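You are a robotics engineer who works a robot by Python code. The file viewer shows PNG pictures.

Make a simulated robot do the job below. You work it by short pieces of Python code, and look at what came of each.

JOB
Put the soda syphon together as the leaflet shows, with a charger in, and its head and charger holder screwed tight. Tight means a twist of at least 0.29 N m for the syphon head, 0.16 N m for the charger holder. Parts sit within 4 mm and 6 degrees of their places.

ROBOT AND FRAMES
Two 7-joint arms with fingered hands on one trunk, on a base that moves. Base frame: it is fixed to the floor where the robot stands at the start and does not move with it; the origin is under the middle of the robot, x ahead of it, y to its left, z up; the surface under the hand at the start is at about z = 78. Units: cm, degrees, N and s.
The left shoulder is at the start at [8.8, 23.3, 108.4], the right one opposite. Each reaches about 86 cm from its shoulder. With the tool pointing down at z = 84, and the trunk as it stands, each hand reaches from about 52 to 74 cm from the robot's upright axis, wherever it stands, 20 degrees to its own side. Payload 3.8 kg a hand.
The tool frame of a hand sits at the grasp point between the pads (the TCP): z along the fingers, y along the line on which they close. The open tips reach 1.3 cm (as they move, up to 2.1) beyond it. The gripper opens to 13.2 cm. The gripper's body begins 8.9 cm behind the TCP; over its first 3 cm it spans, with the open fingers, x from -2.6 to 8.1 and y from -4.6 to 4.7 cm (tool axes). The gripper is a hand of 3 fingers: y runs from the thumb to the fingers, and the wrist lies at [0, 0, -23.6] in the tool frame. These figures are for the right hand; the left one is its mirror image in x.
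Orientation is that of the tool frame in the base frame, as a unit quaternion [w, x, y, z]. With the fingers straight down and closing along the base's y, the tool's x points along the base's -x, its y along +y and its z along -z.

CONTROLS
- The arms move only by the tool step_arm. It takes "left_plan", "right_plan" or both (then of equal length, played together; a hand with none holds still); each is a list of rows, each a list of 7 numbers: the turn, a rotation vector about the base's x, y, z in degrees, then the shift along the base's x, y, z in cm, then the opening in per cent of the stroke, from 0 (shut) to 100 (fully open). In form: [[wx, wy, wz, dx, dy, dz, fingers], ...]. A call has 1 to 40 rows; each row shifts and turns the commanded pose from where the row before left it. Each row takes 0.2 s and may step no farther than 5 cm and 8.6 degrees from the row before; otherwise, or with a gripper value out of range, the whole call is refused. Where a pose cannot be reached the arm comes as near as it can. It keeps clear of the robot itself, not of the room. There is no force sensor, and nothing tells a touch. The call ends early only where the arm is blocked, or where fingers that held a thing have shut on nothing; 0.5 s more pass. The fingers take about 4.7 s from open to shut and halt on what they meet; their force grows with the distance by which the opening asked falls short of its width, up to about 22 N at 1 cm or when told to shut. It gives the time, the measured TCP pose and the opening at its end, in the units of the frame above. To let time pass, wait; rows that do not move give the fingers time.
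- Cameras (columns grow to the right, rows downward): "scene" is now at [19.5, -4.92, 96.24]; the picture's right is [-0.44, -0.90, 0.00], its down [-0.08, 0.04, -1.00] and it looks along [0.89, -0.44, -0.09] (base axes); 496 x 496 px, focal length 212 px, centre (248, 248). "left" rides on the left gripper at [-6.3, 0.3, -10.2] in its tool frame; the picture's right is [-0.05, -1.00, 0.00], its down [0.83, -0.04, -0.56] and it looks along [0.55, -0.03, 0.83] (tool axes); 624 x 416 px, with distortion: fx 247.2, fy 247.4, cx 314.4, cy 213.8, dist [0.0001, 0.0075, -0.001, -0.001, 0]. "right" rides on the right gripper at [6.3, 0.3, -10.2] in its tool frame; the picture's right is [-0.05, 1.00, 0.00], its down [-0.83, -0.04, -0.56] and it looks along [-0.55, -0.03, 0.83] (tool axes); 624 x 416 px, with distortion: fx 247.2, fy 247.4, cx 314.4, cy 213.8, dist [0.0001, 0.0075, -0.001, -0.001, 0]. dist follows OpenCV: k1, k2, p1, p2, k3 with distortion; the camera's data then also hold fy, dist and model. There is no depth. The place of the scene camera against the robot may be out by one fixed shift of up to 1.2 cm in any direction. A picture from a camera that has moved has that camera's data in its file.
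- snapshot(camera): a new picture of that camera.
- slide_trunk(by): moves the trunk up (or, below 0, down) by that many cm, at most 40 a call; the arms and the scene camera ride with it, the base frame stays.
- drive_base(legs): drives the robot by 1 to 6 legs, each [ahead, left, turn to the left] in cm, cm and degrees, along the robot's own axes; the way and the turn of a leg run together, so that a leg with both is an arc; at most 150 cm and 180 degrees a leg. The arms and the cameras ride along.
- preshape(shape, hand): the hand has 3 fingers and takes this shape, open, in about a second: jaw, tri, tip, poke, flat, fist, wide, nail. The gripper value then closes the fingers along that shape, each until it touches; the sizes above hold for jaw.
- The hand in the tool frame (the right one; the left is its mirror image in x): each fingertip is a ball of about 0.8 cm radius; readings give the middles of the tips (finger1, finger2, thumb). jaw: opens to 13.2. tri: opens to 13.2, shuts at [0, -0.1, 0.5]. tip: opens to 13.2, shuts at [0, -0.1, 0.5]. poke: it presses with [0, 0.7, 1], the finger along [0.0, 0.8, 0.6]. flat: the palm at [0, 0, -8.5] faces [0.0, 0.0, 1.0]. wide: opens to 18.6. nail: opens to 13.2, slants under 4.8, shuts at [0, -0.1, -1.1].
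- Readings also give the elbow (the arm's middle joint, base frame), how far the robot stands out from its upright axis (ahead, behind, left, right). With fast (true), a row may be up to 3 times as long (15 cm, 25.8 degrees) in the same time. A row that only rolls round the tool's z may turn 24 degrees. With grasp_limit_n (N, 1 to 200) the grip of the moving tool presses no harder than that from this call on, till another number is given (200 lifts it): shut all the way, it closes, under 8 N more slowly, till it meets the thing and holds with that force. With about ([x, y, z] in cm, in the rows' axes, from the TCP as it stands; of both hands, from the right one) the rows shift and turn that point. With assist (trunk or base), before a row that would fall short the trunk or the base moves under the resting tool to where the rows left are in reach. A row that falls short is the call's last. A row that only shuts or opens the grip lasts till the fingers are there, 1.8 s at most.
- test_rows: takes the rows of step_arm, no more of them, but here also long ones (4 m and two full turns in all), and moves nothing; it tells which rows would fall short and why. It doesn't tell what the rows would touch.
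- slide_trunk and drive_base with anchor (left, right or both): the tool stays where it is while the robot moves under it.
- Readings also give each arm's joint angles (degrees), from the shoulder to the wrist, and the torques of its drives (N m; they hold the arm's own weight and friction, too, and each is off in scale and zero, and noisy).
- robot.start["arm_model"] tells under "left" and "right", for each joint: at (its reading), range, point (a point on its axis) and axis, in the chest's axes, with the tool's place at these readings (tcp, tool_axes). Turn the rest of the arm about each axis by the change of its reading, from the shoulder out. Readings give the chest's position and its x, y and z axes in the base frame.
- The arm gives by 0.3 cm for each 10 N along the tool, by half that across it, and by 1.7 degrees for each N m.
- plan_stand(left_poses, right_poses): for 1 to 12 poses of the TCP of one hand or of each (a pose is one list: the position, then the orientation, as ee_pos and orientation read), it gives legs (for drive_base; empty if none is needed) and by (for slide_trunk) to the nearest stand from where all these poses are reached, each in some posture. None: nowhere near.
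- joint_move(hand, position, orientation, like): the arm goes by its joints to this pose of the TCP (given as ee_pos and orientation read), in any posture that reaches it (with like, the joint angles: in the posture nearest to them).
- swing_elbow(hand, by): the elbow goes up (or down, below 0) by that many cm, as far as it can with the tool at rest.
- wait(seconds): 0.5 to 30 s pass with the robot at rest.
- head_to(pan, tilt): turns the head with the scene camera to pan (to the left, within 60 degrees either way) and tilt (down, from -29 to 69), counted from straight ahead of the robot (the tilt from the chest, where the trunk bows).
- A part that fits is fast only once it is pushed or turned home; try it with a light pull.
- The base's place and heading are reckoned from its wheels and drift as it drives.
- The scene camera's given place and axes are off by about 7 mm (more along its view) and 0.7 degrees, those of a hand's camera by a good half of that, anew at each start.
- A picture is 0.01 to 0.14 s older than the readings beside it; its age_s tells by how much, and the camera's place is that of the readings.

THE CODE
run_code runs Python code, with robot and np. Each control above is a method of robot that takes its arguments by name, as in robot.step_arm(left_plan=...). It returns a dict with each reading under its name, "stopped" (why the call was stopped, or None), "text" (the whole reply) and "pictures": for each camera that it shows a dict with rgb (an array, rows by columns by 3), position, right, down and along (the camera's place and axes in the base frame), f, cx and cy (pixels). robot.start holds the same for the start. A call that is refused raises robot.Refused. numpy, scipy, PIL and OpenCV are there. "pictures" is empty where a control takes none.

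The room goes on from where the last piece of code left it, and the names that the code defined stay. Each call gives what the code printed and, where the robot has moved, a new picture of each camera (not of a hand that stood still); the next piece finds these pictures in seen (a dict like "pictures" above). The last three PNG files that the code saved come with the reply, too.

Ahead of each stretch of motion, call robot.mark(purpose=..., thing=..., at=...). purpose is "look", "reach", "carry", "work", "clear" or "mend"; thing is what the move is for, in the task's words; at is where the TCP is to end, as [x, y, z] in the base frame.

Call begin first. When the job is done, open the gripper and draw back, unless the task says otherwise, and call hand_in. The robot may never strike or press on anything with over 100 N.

Request:
begin()

```text
The code runs in /workdir/runs/start0.
time_s: 0.0
left_ee_pos: [43.18, -7.95, 106.59]
left_orientation: [0.0, 0.0, 1.0, -0.001]
left_finger_gap: 13.21
left_shape: jaw
left_fingertips: [[-1.23, 7.42, 0.48], [1.18, 7.43, 0.45], [0.03, -7.49, 0.46]]
left_joint angles: [133.8, 27.5, -58.8, 80.0, -74.7, 110.4, -2.6]
left_joint torques: [10.82, 3.29, 5.12, -0.37, -0.21, 0.07, -0.21]
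left_elbow: [39.34, 19.42, 119.23]
right_ee_pos: [28.81, -43.96, 106.52]
right_orientation: [0.0, 0.0, 1.0, 0.0]
right_finger_gap: 13.19
right_shape: jaw
right_fingertips: [[1.16, 7.42, 0.45], [-1.21, 7.4, 0.49], [0.02, -7.46, 0.31]]
right_joint angles: [-51.1, 94.9, 111.9, 114.8, -61.2, 115.2, 121.0]
right_joint torques: [2.03, 1.36, 5.04, -1.63, -0.01, 0.05, 0.06]
right_elbow: [4.97, -55.11, 116.44]
trunk travel left (down, up): [-37.2, 11.0]
robot x, y, heading: [0.13, 0.01, 0.1]
stands out: [51.9, 28.0, 29.9, 62.5]
chest position: [4.17, -0.07, 107.09]
chest axes: [[0.8902, 0.0, -0.4555], [0.0, 1.0, 0.0], [0.4555, 0.0, 0.8902]]
head pan, tilt: [-26.0, 5.2]
at 0 s; pictures: scene, right, left
```

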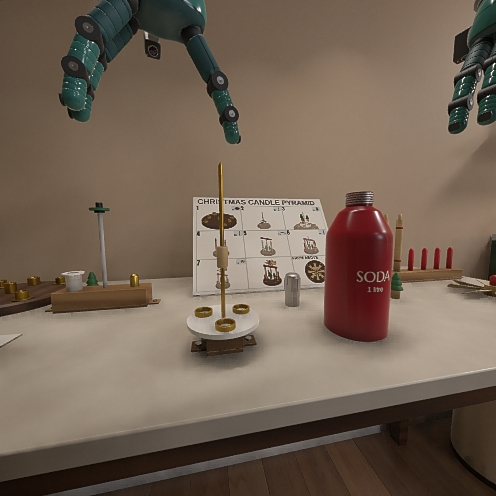

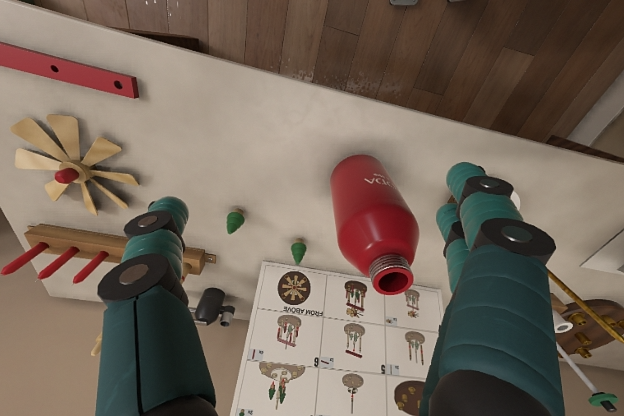

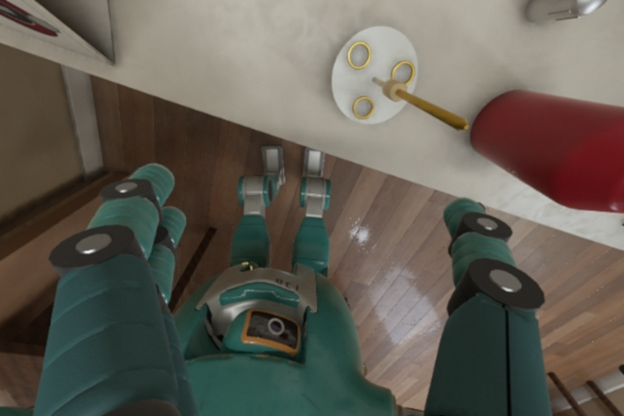

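```python
import json, os
s=robot.start
for k,v in s.items():
    if k=='pictures':
        for c,p in v.items():
            print(c,{kk:(vv if kk!='rgb' else vv.shape) for kk,vv in p.items()})
    elif k!='text':
        print(k,v)
print([m for m in dir(robot) if not m.startswith('_')])
print(os.getcwd(), os.listdir('.'))
```

```text
stopped None
time_s 0.0
left_ee_pos [43.18, -7.95, 106.59]
left_orientation [0.0, 0.0, 1.0, -0.001]
left_finger_gap 13.21
left_shape jaw
left_fingertips [[-1.23, 7.42, 0.48], [1.18, 7.43, 0.45], [0.03, -7.49, 0.46]]
left_joint angles [133.8, 27.5, -58.8, 80.0, -74.7, 110.4, -2.6]
left_joint torques [10.82, 3.29, 5.12, -0.37, -0.21, 0.07, -0.21]
left_elbow [39.34, 19.42, 119.23]
right_ee_pos [28.81, -43.96, 106.52]
right_orientation [0.0, 0.0, 1.0, 0.0]
right_finger_gap 13.19
right_shape jaw
right_fingertips [[1.16, 7.42, 0.45], [-1.21, 7.4, 0.49], [0.02, -7.46, 0.31]]
right_joint angles [-51.1, 94.9, 111.9, 114.8, -61.2, 115.2, 121.0]
right_joint torques [2.03, 1.36, 5.04, -1.63, -0.01, 0.05, 0.06]
right_elbow [4.97, -55.11, 116.44]
trunk travel left (down, up) [-37.2, 11.0]
robot x, y, heading [0.13, 0.01, 0.1]
stands out [51.9, 28.0, 29.9, 62.5]
chest position [4.17, -0.07, 107.09]
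chest axes [[0.8902, 0.0, -0.4555], [0.0, 1.0, 0.0], [0.4555, 0.0, 0.8902]]
head pan, tilt [-26.0, 5.2]
scene {'position': array([19.5 , -4.92, 96.24]), 'right': array([-0.4391, -0.8985,  0.    ]), 'down': array([-0.0822,  0.0402, -0.9958]), 'along': array([ 0.8947, -0.4372, -0.0915]), 'f': 212.1, 'cx': 248.0, 'cy': 248.0, 'age_s': 0.027, 'rgb': (496, 496, 3)}
right {'position': array([ 22.64, -43.48, 116.89]), 'right': array([ 0.052 ,  0.9987, -0.0019]), 'down': array([ 0.8299, -0.042 ,  0.5563]), 'along': array([ 0.5554, -0.0304, -0.831 ]), 'f': 247.2, 'cx': 314.4, 'cy': 213.8, 'fy': 247.4, 'dist': array([ 0.0001,  0.0075, -0.001 , -0.001 ,  0.    ]), 'model': 'radial', 'age_s': 0.026, 'rgb': (416, 624, 3)}
left {'position': array([ 49.43,  -7.59, 116.72]), 'right': array([ 5.290e-02, -9.986e-01,  3.000e-04]), 'down': array([-0.8307, -0.0438,  0.555 ]), 'along': array([-0.5543, -0.0297, -0.8319]), 'f': 247.2, 'cx': 314.4, 'cy': 213.8, 'fy': 247.4, 'dist': array([ 0.0001,  0.0075, -0.001 , -0.001 ,  0.    ]), 'model': 'radial', 'age_s': 0.037, 'rgb': (416, 624, 3)}
arm_model {'left': {'at': [133.83, 27.52, -58.79, 79.98, -74.74, 110.38, -2.57], 'range': [[-66.0, 170.0], [-23.0, 147.0], [-147.0, 147.0], [2.0, 144.0], [-164.0, 164.0], [-115.0, 115.0], [-172.0, 172.0]], 'point': [[2.0, 17.39, 0.0], [3.47, 23.27, 3.3], [10.34, 22.98, 10.11], [25.62, 19.5, 26.61], [26.66, 10.98, 31.69], [24.21, -7.97, 38.35], [26.72, -7.97, 33.45]], 'axis': [[0.0, -0.9553, -0.2955], [-0.6925, -0.2132, 0.6892], [-0.7097, 0.0301, -0.7038], [0.6593, -0.3237, -0.6787], [0.121, 0.9365, -0.3292], [0.8895, 0.045, 0.4548], [-0.4553, -0.0001, 0.8904]], 'slides': [False, False, False, False, False, False, False], 'tcp': [34.97, -7.97, 17.31], 'tool_axes': [[-0.8904, -0.0001, -0.4553], [-0.0002, 1.0, 0.0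], [0.4553, 0.0001, -0.8904]]}, 'right': {'at': [-51.08, 94.85, 111.9, 114.76, -61.19, 115.16, 120.97], 'range': [[-66.0, 170.0], [-23.0, 147.0], [-147.0, 147.0], [2.0, 144.0], [-164.0, 164.0], [-115.0, 115.0], [-172.0, 172.0]], 'point': [[2.0, -17.39, 0.0], [0.41, -24.07, 0.72], [-1.19, -33.48, 2.28], [-3.55, -55.24, 8.5], [1.32, -53.34, 16.99], [11.38, -43.9, 31.8], [13.89, -43.9, 26.9]], 'axis': [[0.0, -0.9553, 0.2955], [-0.6282, 0.2299, 0.7433], [-0.1662, -0.9729, 0.1605], [-0.8664, 0.2218, 0.4474], [0.4972, 0.4663, 0.7317], [-0.4581, 0.8573, -0.235], [0.4555, -0.0006, -0.8902]], 'slides': [False, False, False, False, False, False, False], 'tcp': [22.15, -43.92, 10.76], 'tool_axes': [[-0.8902, -0.0004, -0.4555], [-0.0001, 1.0, -0.0007], [0.4555, -0.0006, -0.8902]]}}
['Refused', 'start']
/workdir/runs/start0 ['now.json', '.link', '.new', '.mark', '.shown', 'printed.txt', 'pics']
at 0 s; pictures: none, as the robot has not moved
```

```python
from PIL import Image
import cv2
def save(p,name,crop=None,scale=2):
    im=p['rgb'] if isinstance(p,dict) else p
    im=np.asarray(im).astype(np.uint8)
    if crop: 
        x0,y0,x1,y1=crop; im=im[y0:y1,x0:x1]
    im=cv2.resize(im,None,fx=scale,fy=scale,interpolation=cv2.INTER_CUBIC)
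    Image.fromarray(im).save(name)
P={}
P['s0']=s['pictures']['scene'];P['r0']=s['pictures']['right'];P['l0']=s['pictures']['left']
robot.mark(purpose='look',thing='leaflet and syphon parts',at=[43.18,-7.95,106.59])
r=robot.head_to(pan=25,tilt=5)
print(r['text'])
r=robot.snapshot(camera='scene'); print(r['text'])
P['s1']=r['pictures']['scene']
save(P['s1'],'a.png')
```

```text
time_s: 1.6
left_ee_pos: [43.18, -7.95, 106.59]
left_orientation: [0.0, 0.0, 1.0, -0.001]
left_finger_gap: 13.21
left_shape: jaw
left_fingertips: [[-1.23, 7.42, 0.48], [1.18, 7.43, 0.45], [0.03, -7.49, 0.46]]
left_joint angles: [133.8, 27.5, -58.8, 80.0, -74.7, 110.4, -2.6]
left_joint torques: [10.95, 3.32, 5.15, -0.38, -0.21, 0.06, -0.22]
left_elbow: [39.34, 19.42, 119.23]
right_ee_pos: [28.81, -43.97, 106.52]
right_orientation: [0.0, 0.0, 1.0, 0.0]
right_finger_gap: 13.19
right_shape: jaw
right_fingertips: [[1.16, 7.42, 0.45], [-1.21, 7.4, 0.49], [0.02, -7.46, 0.31]]
right_joint angles: [-51.1, 94.9, 111.9, 114.8, -61.2, 115.2, 121.0]
right_joint torques: [2.07, 1.3, 4.89, -1.59, 0.05, 0.02, 0.05]
right_elbow: [4.97, -55.11, 116.44]
trunk travel left (down, up): [-37.2, 11.0]
robot x, y, heading: [0.13, 0.01, 0.1]
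stands out: [51.9, 28.0, 29.9, 62.5]
chest position: [4.17, -0.07, 107.09]
chest axes: [[0.8902, 0.0, -0.4555], [0.0, 1.0, 0.0], [0.4555, 0.0, 0.8902]]
head pan, tilt: [25.0, 5.0]
taken
at 2 s; pictures: scene, a.png
```

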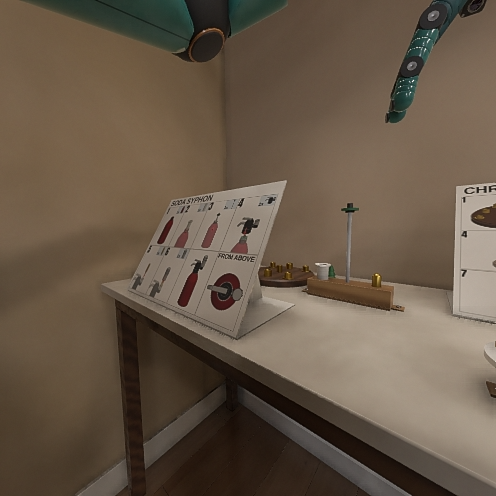

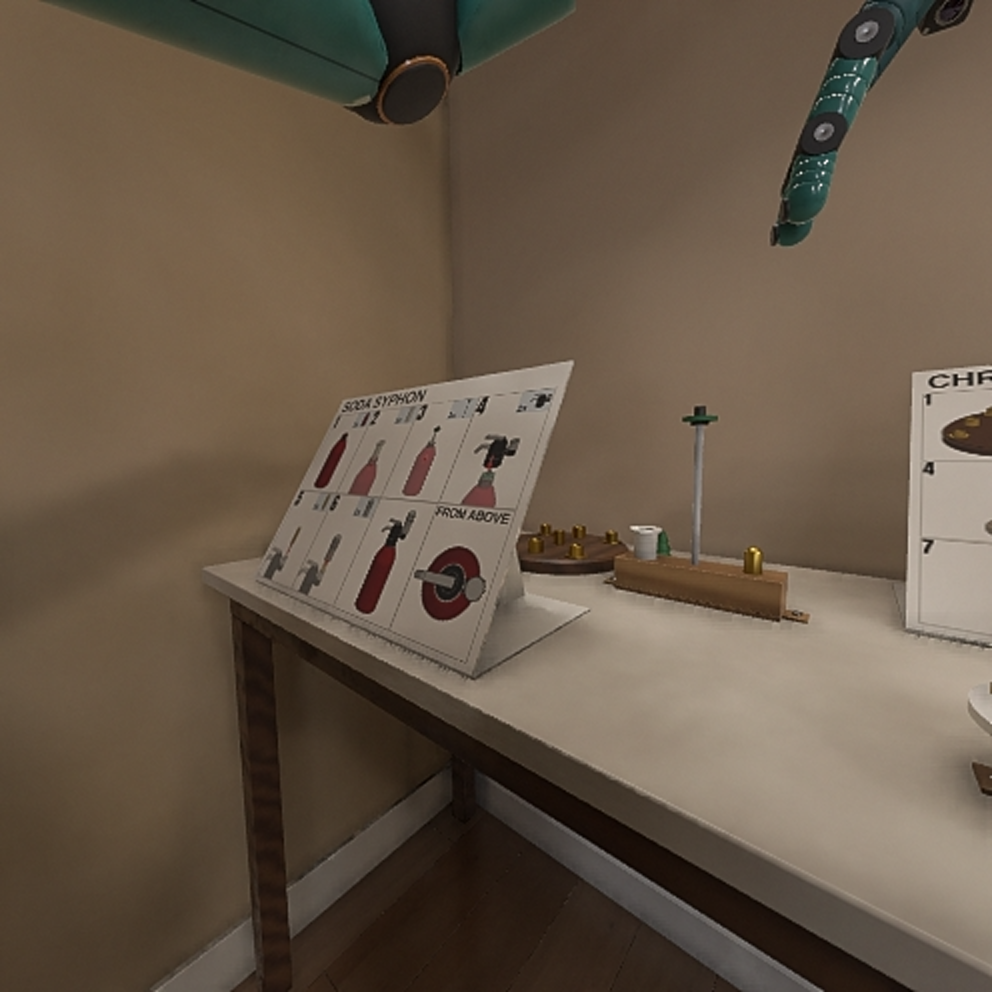

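```python
def avg(cam,n=6):
    ims=[]
    for i in range(n):
        p=robot.snapshot(camera=cam)['pictures'][cam]
        ims.append(p['rgb'].astype(float))
    p=dict(p); p['rgb']=np.clip(np.mean(ims,0),0,255).astype(np.uint8)
    return p
def ray(p,u,v):
    fx=p['f'];fy=p.get('fy',fx)
    if 'dist' in p:
        K=np.array([[fx,0,p['cx']],[0,fy,p['cy']],[0,0,1]])
        x,y=cv2.undistortPoints(np.array([[[u,v]]],float),K,np.array(p['dist'],float))[0,0]
    else:
        x=(u-p['cx'])/fx;y=(v-p['cy'])/fy
    d=np.array(p['along'])+x*np.array(p['right'])+y*np.array(p['down'])
    return np.array(p['position'],float),d/np.linalg.norm(d)
def onz(p,u,v,z):
    o,d=ray(p,u,v); return o+d*(z-o[2])/d[2]
def proj(p,X):
    X=np.atleast_2d(np.array(X,float))-np.array(p['position'])
    c=np.stack([X@np.array(p['right']),X@np.array(p['down']),X@np.array(p['along'])],1)
    fx=p['f'];fy=p.get('fy',fx)
    x=c[:,0]/c[:,2];y=c[:,1]/c[:,2]
    if 'dist' in p:
        k1,k2,p1,p2,k3=p['dist'];r2=x*x+y*y;rad=1+k1*r2+k2*r2**2+k3*r2**3
        x,y=x*rad+2*p1*x*y+p2*(r2+2*x*x),y*rad+p1*(r2+2*y*y)+2*p2*x*y
    out=np.stack([fx*x+p['cx'],fy*y+p['cy']],1)
    return out[0] if len(out)==1 else out
def tri(*obs):
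    A=np.zeros((3,3));b=np.zeros(3);R=[]
    for p,u,v in obs:
        o,d=ray(p,u,v);M=np.eye(3)-np.outer(d,d);A+=M;b+=M@o;R.append((o,M))
    X=np.linalg.solve(A,b)
    return X,[round(float(np.linalg.norm(M@(X-o))),2) for o,M in R]
np.set_printoptions(precision=2,suppress=True)
P['s1']=avg('scene',8)
src=np.array([[340,396],[573,361],[472,677],[253,578]],np.float32)/2-0.25
dst=np.array([[0,0],[1200,0],[1200,800],[0,800]],np.float32)
H=cv2.getPerspectiveTransform(src,dst)
w=cv2.warpPerspective(P['s1']['rgb'],H,(1200,800),flags=cv2.INTER_CUBIC)
Image.fromarray(np.clip(w*1.5,0,255).astype(np.uint8)).save('a.png')
save(P['s1'],'b.png',(250,190,420,330),6)
print({k:v for k,v in P['s1'].items() if k!='rgb'})
for uv in [(236,338),(126,289),(101,284),(295,305)]: print(onz(P['s1'],*uv,78))
```

```text
{'position': array([19.58,  4.73, 96.28]), 'right': array([ 0.42, -0.91,  0.  ]), 'down': array([-0.08, -0.04, -1.  ]), 'along': array([ 0.9 ,  0.42, -0.09]), 'f': 212.1, 'cx': 248.0, 'cy': 248.0, 'age_s': 0.044}
[49.83 21.08 78.  ]
[61.55 65.67 78.  ]
[61.97 78.89 78.  ]
[69.69 15.54 78.  ]
at 2 s; pictures: a.png, b.png
```

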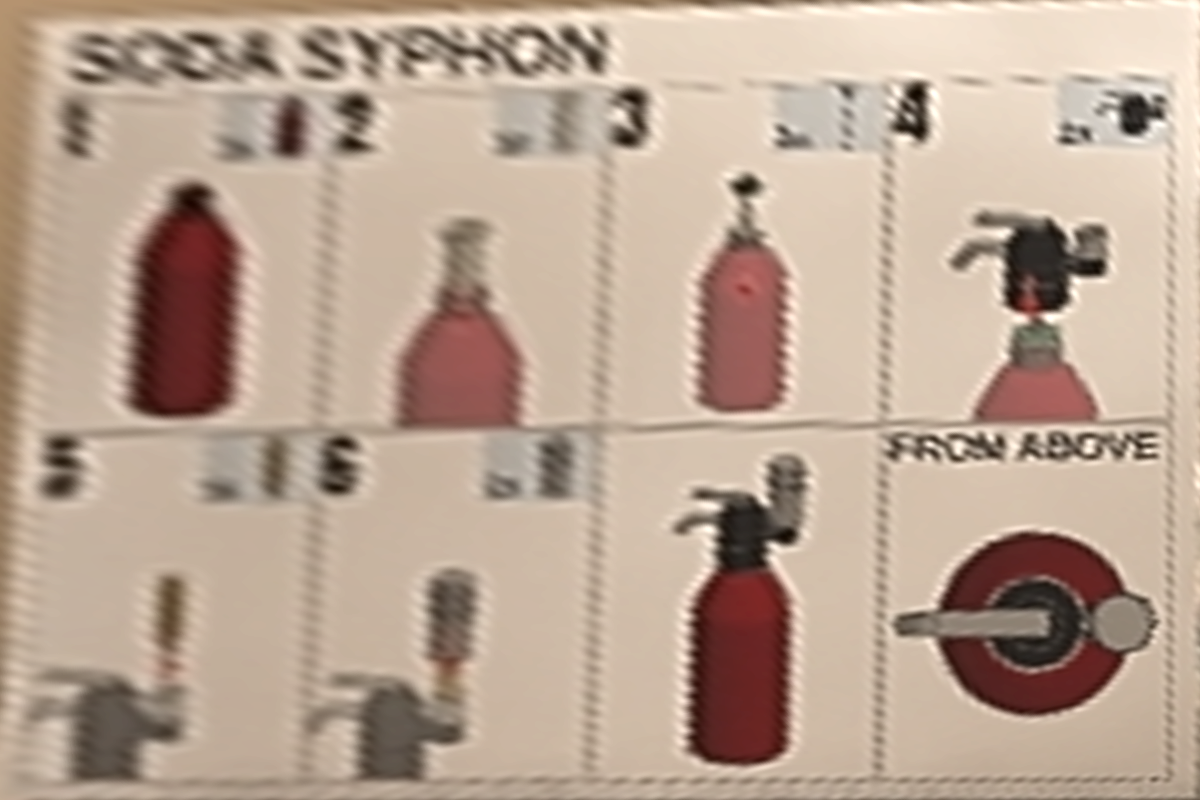

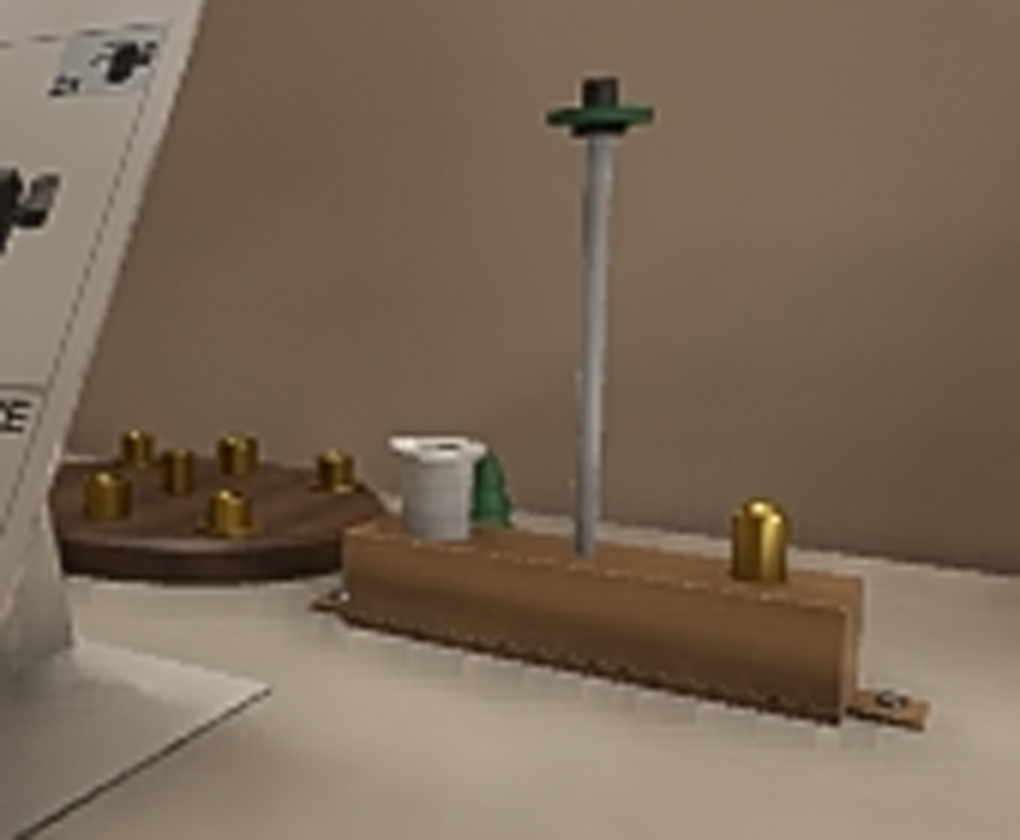

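```python
r=robot.head_to(pan=-55,tilt=5)
P['s2']=avg('scene',8)
save(P['s2'],'a.png')
P['r0']=avg('right',8); P['l0']=avg('left',8)
save(P['r0'],'b.png')
save(P['r0'],'c.png',(160,260,280,360),8)
```

```text
at 3 s; pictures: scene, a.png, b.png, c.png
```

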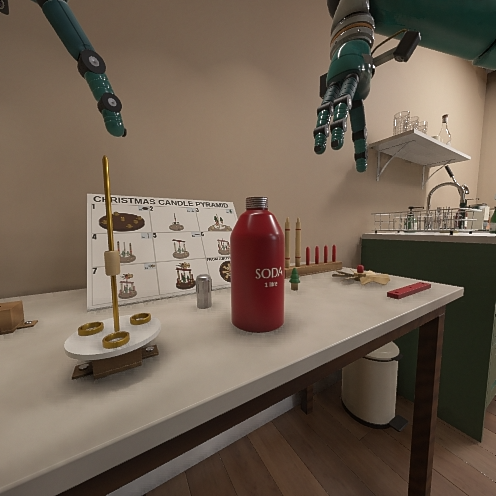

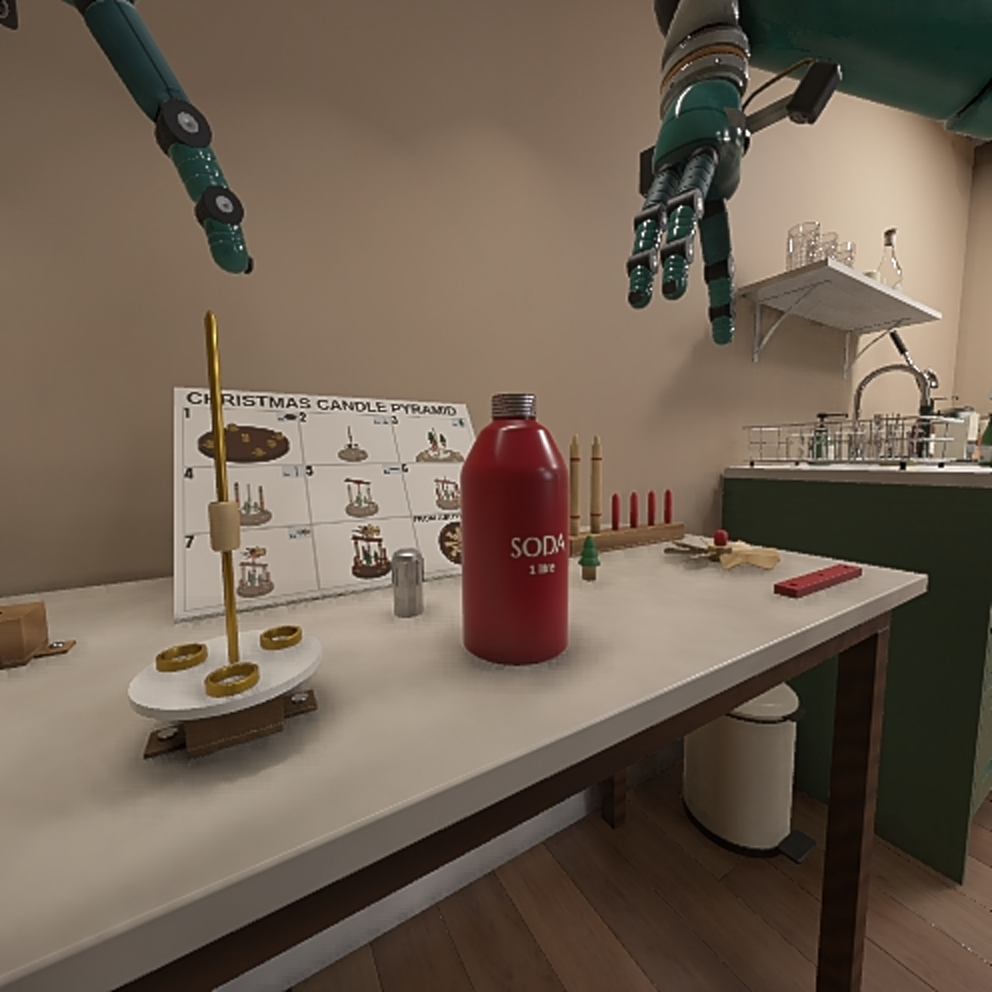

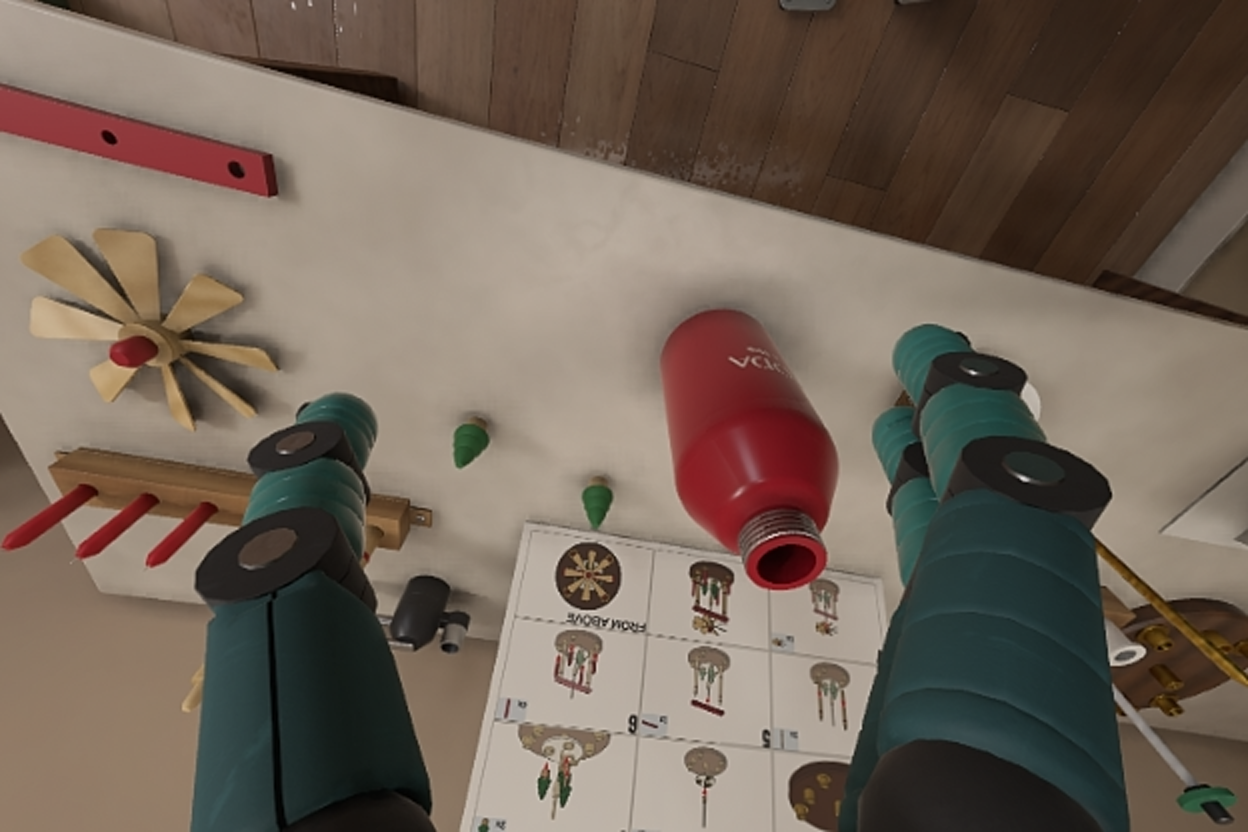

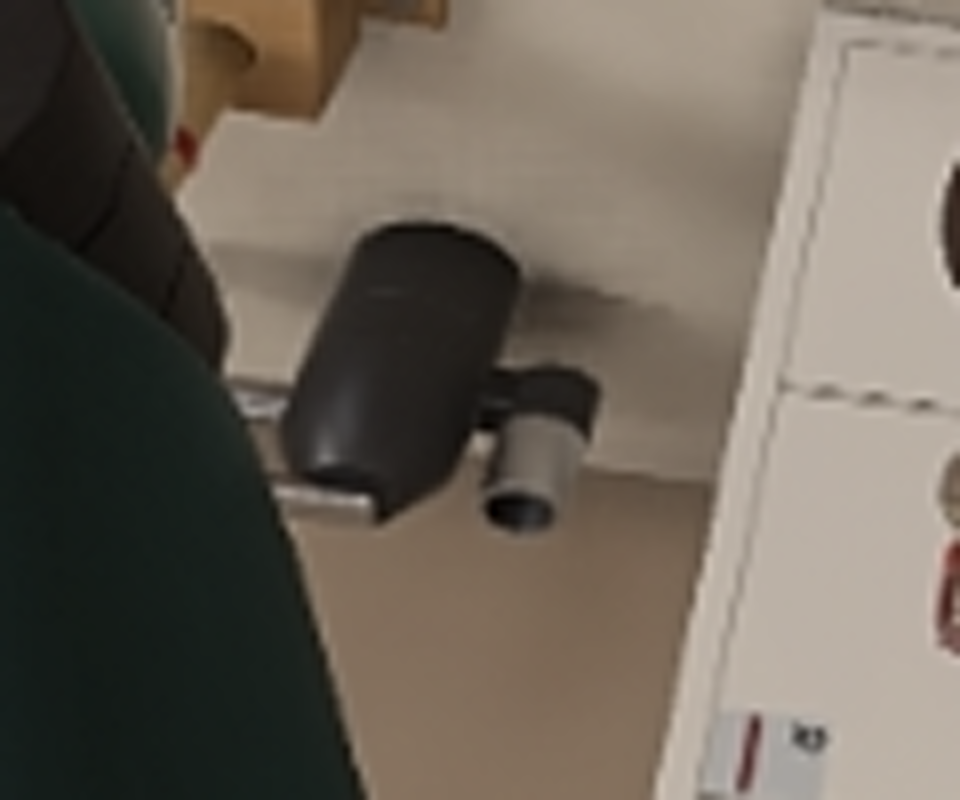

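```python
s0,s1,s2,r0,l0=[P[k] for k in ['s0','s1','s2','r0','l0']]
def h(u,v): return (u/2-0.25,v/2-0.25)
print('mouth',tri((s0,359.5,192.5),(s2,*h(514,396)),(r0,*h(786,560))))
print('rod tip',tri((s0,220,163),(s2,*h(210,311)),(l0,467,127)))
print('holder top',tri((s0,292,274),(s2,*h(406,551))), onz(s0,292,304,78), onz(s2,*h(409,611),78), onz(l0,540,10,78))
print('head base front',onz(r0,*h(428,576),78))
print('tube top',tri((s0,99,203),(s1,349.5,203),(r0,*h(1219,819))))
print('insert top',tri((s0,72,272),(s1,322.5,264),(r0,*h(1127,655))))
print('charger top',tri((s0,135,273),(s1,376.3,273)))
print('rack',onz(s1,307.5,294,78),onz(s1,389.5,310,78),onz(s0,52,312,78),onz(s0,147,307,78))
print('table front',onz(r0,*h(0,0),78),onz(r0,*h(1248,324),78),onz(s2,*h(927,577),78),onz(s1,101,284,78))
print('table back',onz(r0,*h(100,592),78),onz(r0,*h(497,640),78),onz(s1,450,289,78))
print('xmas leaflet',onz(r0,*h(525,522),78),onz(r0,*h(884,577),78),onz(s0,192,296,78),tri((s0,193,197),(s1,456,186),(s2,*h(174,387))),tri((s0,320,200),(s2,*h(467,403))))
print('trees',onz(r0,*h(473,422),78),onz(r0,*h(597,482),78))
print('candle rack',onz(r0,*h(410,498),78),onz(r0,*h(82,448),78))
print('posts',tri((s0,399.5,212),(s2,*h(574,435))))
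save(s0,'a.png',(30,180,180,330),6)
save(s0,'b.png',(270,170,496,360),5)
save(l0,'c.png')
```

```text
mouth (array([ 42.19, -36.29, 101.41]), [0.76, 0.43, 1.19])
rod tip (array([ 46.92, -14.59, 104.9 ]), [0.35, 0.15, 0.25])
holder top (array([ 59.84, -36.37,  85.35]), [0.03, 0.03]) [ 59.74 -36.47  78.  ] [ 59.5  -36.41  78.  ] [ 54.43 -34.57  78.  ]
head base front [ 68.47 -69.79  78.  ]
tube top (array([ 75.57,   3.7 , 101.34]), [0.41, 1.35, 1.65])
insert top (array([77.18,  9.55, 86.34]), [0.47, 1.18, 1.57])
charger top (array([81.37, -2.35, 84.96]), [0.27, 0.27])
rack [79.95 14.28 78.  ] [75.57 -4.63 78.  ] [78.86 13.94 78.  ] [73.   -4.83 78.  ]
table front [ 16.71 -80.13  78.  ] [41.06  6.14 78.  ] [  14.19 -101.05   78.  ] [61.97 78.89 78.  ]
table back [  69.15 -109.6    78.  ] [ 81.56 -64.2   78.  ] [103.63 -24.53  78.  ]
xmas leaflet [ 60.3  -56.84  78.  ] [ 71.37 -15.85  78.  ] [ 76.61 -15.91  78.  ] (array([ 92.28, -20.06, 106.8 ]), [0.09, 0.49, 0.41]) (array([ 79.8 , -64.22, 106.98]), [0.17, 0.17])
trees [ 47.21 -59.52  78.  ] [ 55.08 -48.55  78.  ]
candle rack [ 56.26 -68.26  78.  ] [ 48.33 -97.64  78.  ]
posts (array([ 38.67, -39.93,  98.57]), [0.17, 0.17])
at 3 s; pictures: a.png, b.png, c.png
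```

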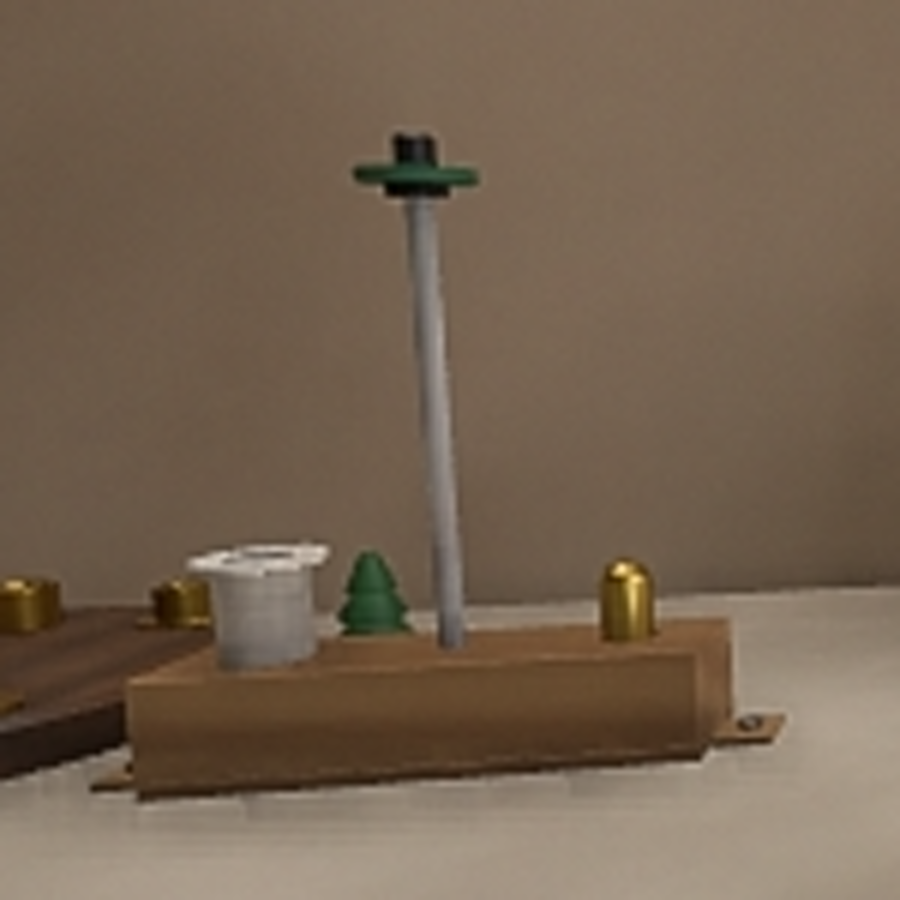

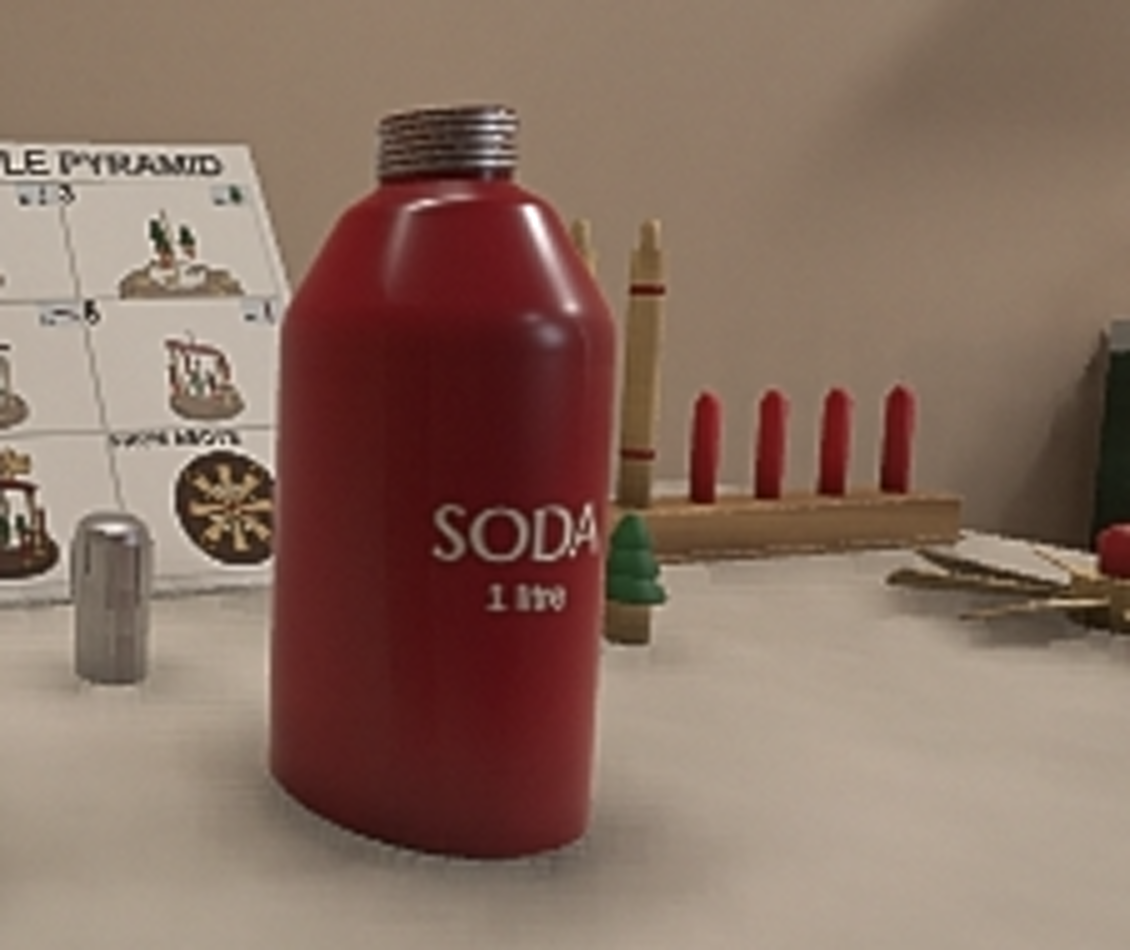

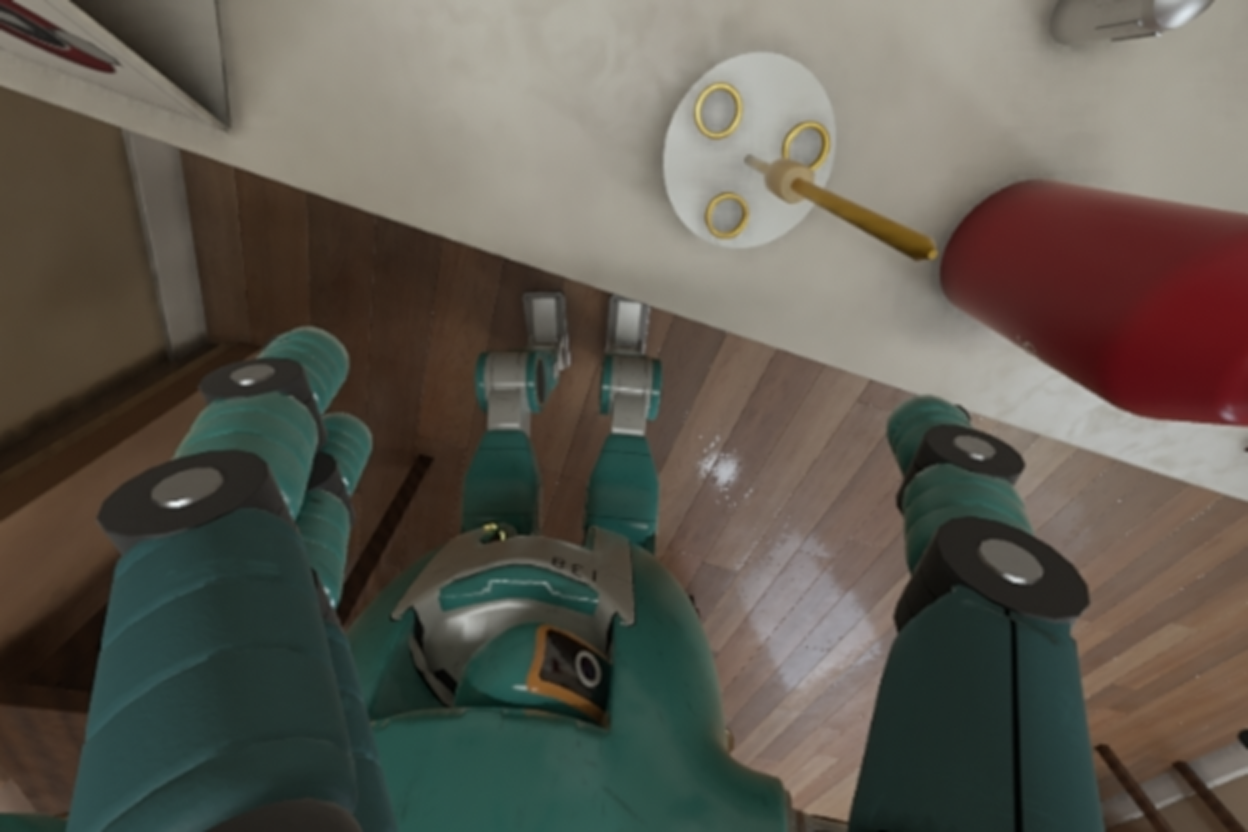

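```python
from scipy.spatial.transform import Rotation as Rot
from scipy.optimize import least_squares
AM=s['arm_model']
def q2R(q): return Rot.from_quat([q[1],q[2],q[3],q[0]]).as_matrix()
def R2q(R):
    q=Rot.from_matrix(R).as_quat(); return [float(q[3]),float(q[0]),float(q[1]),float(q[2])]
def rv(v): return Rot.from_rotvec(np.radians(np.array(v,float))).as_matrix()
def Rz(a): return rv([0,0,a])
D0=np.diag([-1.,1,-1])
def Down(yaw): return Rz(yaw)@D0
def rodr(a,t):
    K=np.array([[0,-a[2],a[1]],[a[2],0,-a[0]],[-a[1],a[0],0]])
    return np.eye(3)+np.sin(t)*K+(1-np.cos(t))*K@K
AMn={hd:dict(at=np.array(m['at']),rng=np.array(m['range']),pt=np.array(m['point']),ax=np.array(m['axis'])/np.linalg.norm(m['axis'],axis=1)[:,None],tcp=np.array(m['tcp']),R=np.array(m['tool_axes']).T) for hd,m in AM.items()}
def fk(hd,q,chest):
    m=AMn[hd]; R=chest[1].copy(); t=chest[0].copy(); pts=[];axs=[]
    for i in range(7):
        pts.append(R@m['pt'][i]+t); axs.append(R@m['ax'][i])
        Ri=rodr(m['ax'][i],np.radians(q[i]-m['at'][i]))
        t=t+R@(m['pt'][i]-Ri@m['pt'][i]); R=R@Ri
    return R@m['tcp']+t,R@m['R'],np.array(pts),np.array(axs)
def chest_of(r): return np.array(r['chest position'],float),np.array(r['chest axes'],float).T
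c0=chest_of(s)
for hd in ['left','right']:
    p,R,pts,_=fk(hd,s[hd+'_joint angles'],c0); print(p,R2q(R)); print(pts)
    print(np.linalg.norm(pts[3]-pts[1]),np.linalg.norm(pts[5]-pts[3]))
print('counter',onz(s2,482,441,0),onz(s2,437,418,0),'bin',onz(s2,385,428,0))
def pose(p,R): return [float(x) for x in p]+R2q(R)
for name,L in [('ins',[pose([75,9,86],Down(0)),pose([41,-35,108],Down(0))]),('tube',[pose([75,9,86],Down(0)),pose([73,3,106],Down(0)),pose([41,-35,125],Down(0)),pose([41,-35,101],Down(0))]),('head',[pose([70,-71,83],Down(90))])]:
    r=robot.plan_stand(left_poses=L); print(name,r['text'])
r=robot.test_rows(left_plan=[[0,0,0,32,17,-20,100]]); print(r['text'])
```

```text
[ 43.16  -8.04 106.54] [-0.0006975716624145249, 0.0005385953079498596, 0.9999995205374418, 0.00042688845926462725]
[[  5.95  17.32 106.18]
 [  8.76  23.2  108.45]
 [ 17.98  22.91 111.37]
 [ 39.1   19.42 119.09]
 [ 42.34  10.9  123.13]
 [ 43.19  -8.05 130.17]
 [ 43.19  -8.05 124.66]]
32.374768423797136 29.906650035997973
[ 28.78 -43.97 106.56] [-0.0006025485946292396, -0.0005475796014489101, 0.9999992989295993, -0.0008597860671512866]
[[  5.95 -17.46 106.18]
 [  4.86 -24.14 107.54]
 [  4.16 -33.55 109.67]
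 [  4.91 -55.31 116.28]
 [ 13.11 -53.39 121.61]
 [ 28.81 -43.93 130.2 ]
 [ 28.8  -43.93 124.69]]
32.369337902751106 29.905547394653105
counter [   2.35 -146.07    0.  ] [  17.8  -147.59    0.  ] bin [  35.62 -122.64    0.  ]
ins legs: [[22.5, -15.0, 0.0]]
by: 0.0
tube legs: [[22.5, -22.5, 0.0]]
by: 10.0
head legs: [[15.0, -52.5, 0.0], [0.0, 0.0, -30.0]]
by: 0.0
left hand would fall short: row 1 (row 1: the arm is stretched; short by 9.0 cm and 0.0 degrees; no clear posture reaches the last pose from here; it does with the base 10.0 cm ahead and 0.0 to the left and the trunk moved by -15.0; it does with the tool turned by [0.0, -30.0, 0.0] degrees about the base axes; with assist the robot looks for a place from which the rows are in reach)
left fingertips at the last pose, as now bent (base frame): [[76.4, 16.4, 86.1], [74.0, 16.4, 86.1], [75.2, 1.5, 86.2]]
at 3 s; pictures: scene
```

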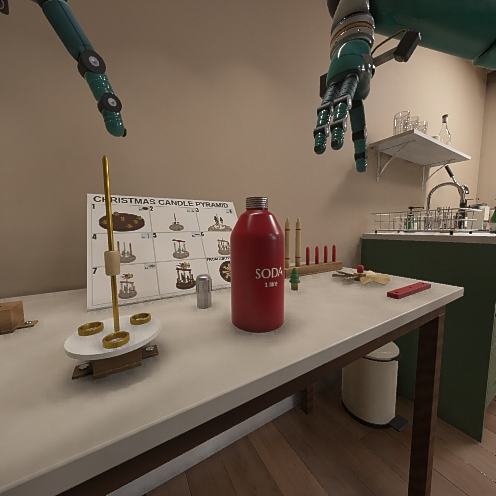

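```python
robot.mark(purpose='reach',thing='neck insert',at=[75,9,86])
ST={}
r=robot.slide_trunk(by=10); print(r['text'])
r=robot.head_to(pan=-20,tilt=25); last=r
def snap(name,cam,n=6):
    p=avg(cam,n); p['cam']=cam; p['st']={k:v for k,v in last.items() if k not in('pictures','text')}; P[name]=p; return p
for k,c in [('s0','scene'),('s1','scene'),('s2','scene'),('r0','right'),('l0','left')]:
    P[k]=dict(P[k]);P[k]['cam']=c;P[k]['st']={k:v for k,v in s.items() if k not in('pictures','text','arm_model')}
save(snap('s3','scene'),'a.png');save(snap('r1','right'),'b.png');save(snap('l1','left'),'c.png')
for k in ['s3','r1','l1']: print(P[k]['position'],P[k]['along'])
print(r['text'])
```

```text
time_s: 5.2
left_ee_pos: [43.36, -8.0, 116.21]
left_orientation: [-0.002, -0.001, 1.0, 0.001]
left_finger_gap: 13.21
left_shape: jaw
left_fingertips: [[-1.23, 7.42, 0.48], [1.18, 7.43, 0.45], [0.03, -7.49, 0.46]]
left_joint angles: [118.9, 22.3, -63.5, 68.0, -75.2, 106.6, -14.6]
left_joint torques: [11.29, 4.39, 5.01, -0.04, -0.12, 0.15, -0.18]
left_elbow: [33.43, 18.76, 130.86]
right_ee_pos: [28.94, -43.92, 116.41]
right_orientation: [-0.004, -0.001, 1.0, 0.0]
right_finger_gap: 13.19
right_shape: jaw
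right_fingertips: [[1.16, 7.42, 0.45], [-1.21, 7.4, 0.49], [0.02, -7.46, 0.31]]
right_joint angles: [-24.1, 105.7, 64.1, 107.6, -64.0, 112.4, 119.1]
right_joint torques: [5.41, 8.4, 5.59, -1.08, 0.05, 0.12, 0.09]
right_elbow: [4.41, -54.91, 127.81]
trunk travel left (down, up): [-47.2, 1.0]
robot x, y, heading: [0.13, 0.01, 0.1]
stands out: [52.2, 28.0, 30.3, 62.0]
chest position: [-0.84, -0.04, 117.61]
chest axes: [[0.9852, 0.0001, -0.1716], [-0.0001, 1.0, 0.0001], [0.1716, 0.0, 0.9852]]
head pan, tilt: [-45.9, 5.1]
[ 21.18  -3.76 105.4 ] [ 0.85 -0.31 -0.42]
[ 22.58 -43.52 126.69] [ 0.55 -0.03 -0.83]
[ 49.47  -7.65 126.7 ] [-0.56 -0.03 -0.83]
time_s: 6.5
left_ee_pos: [43.24, -8.0, 116.46]
left_orientation: [0.0, -0.001, 1.0, 0.001]
left_finger_gap: 13.21
left_shape: jaw
left_fingertips: [[-1.23, 7.42, 0.48], [1.18, 7.43, 0.45], [0.03, -7.49, 0.46]]
left_joint angles: [119.1, 22.4, -63.4, 68.1, -75.2, 106.6, -14.4]
left_joint torques: [11.34, 4.47, 4.89, -0.43, -0.21, 0.06, -0.2]
left_elbow: [33.67, 18.87, 131.35]
right_ee_pos: [28.83, -43.81, 116.43]
right_orientation: [0.0, -0.001, 1.0, 0.0]
right_finger_gap: 13.19
right_shape: jaw
right_fingertips: [[1.16, 7.42, 0.45], [-1.21, 7.4, 0.49], [0.02, -7.46, 0.31]]
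right_joint angles: [-24.0, 105.6, 64.3, 107.7, -64.0, 112.5, 119.2]
right_joint torques: [5.52, 8.34, 5.32, -1.39, 0.03, 0.07, 0.05]
right_elbow: [3.85, -54.77, 127.66]
trunk travel left (down, up): [-47.2, 1.0]
robot x, y, heading: [0.13, 0.01, 0.1]
stands out: [51.9, 28.0, 30.3, 62.0]
chest position: [-0.81, -0.05, 117.56]
chest axes: [[0.9854, 0.0, -0.1705], [0.0, 1.0, 0.0], [0.1705, 0.0, 0.9854]]
head pan, tilt: [-19.9, 25.0]
at 6 s; pictures: scene, right, left, a.png, b.png, c.png
```

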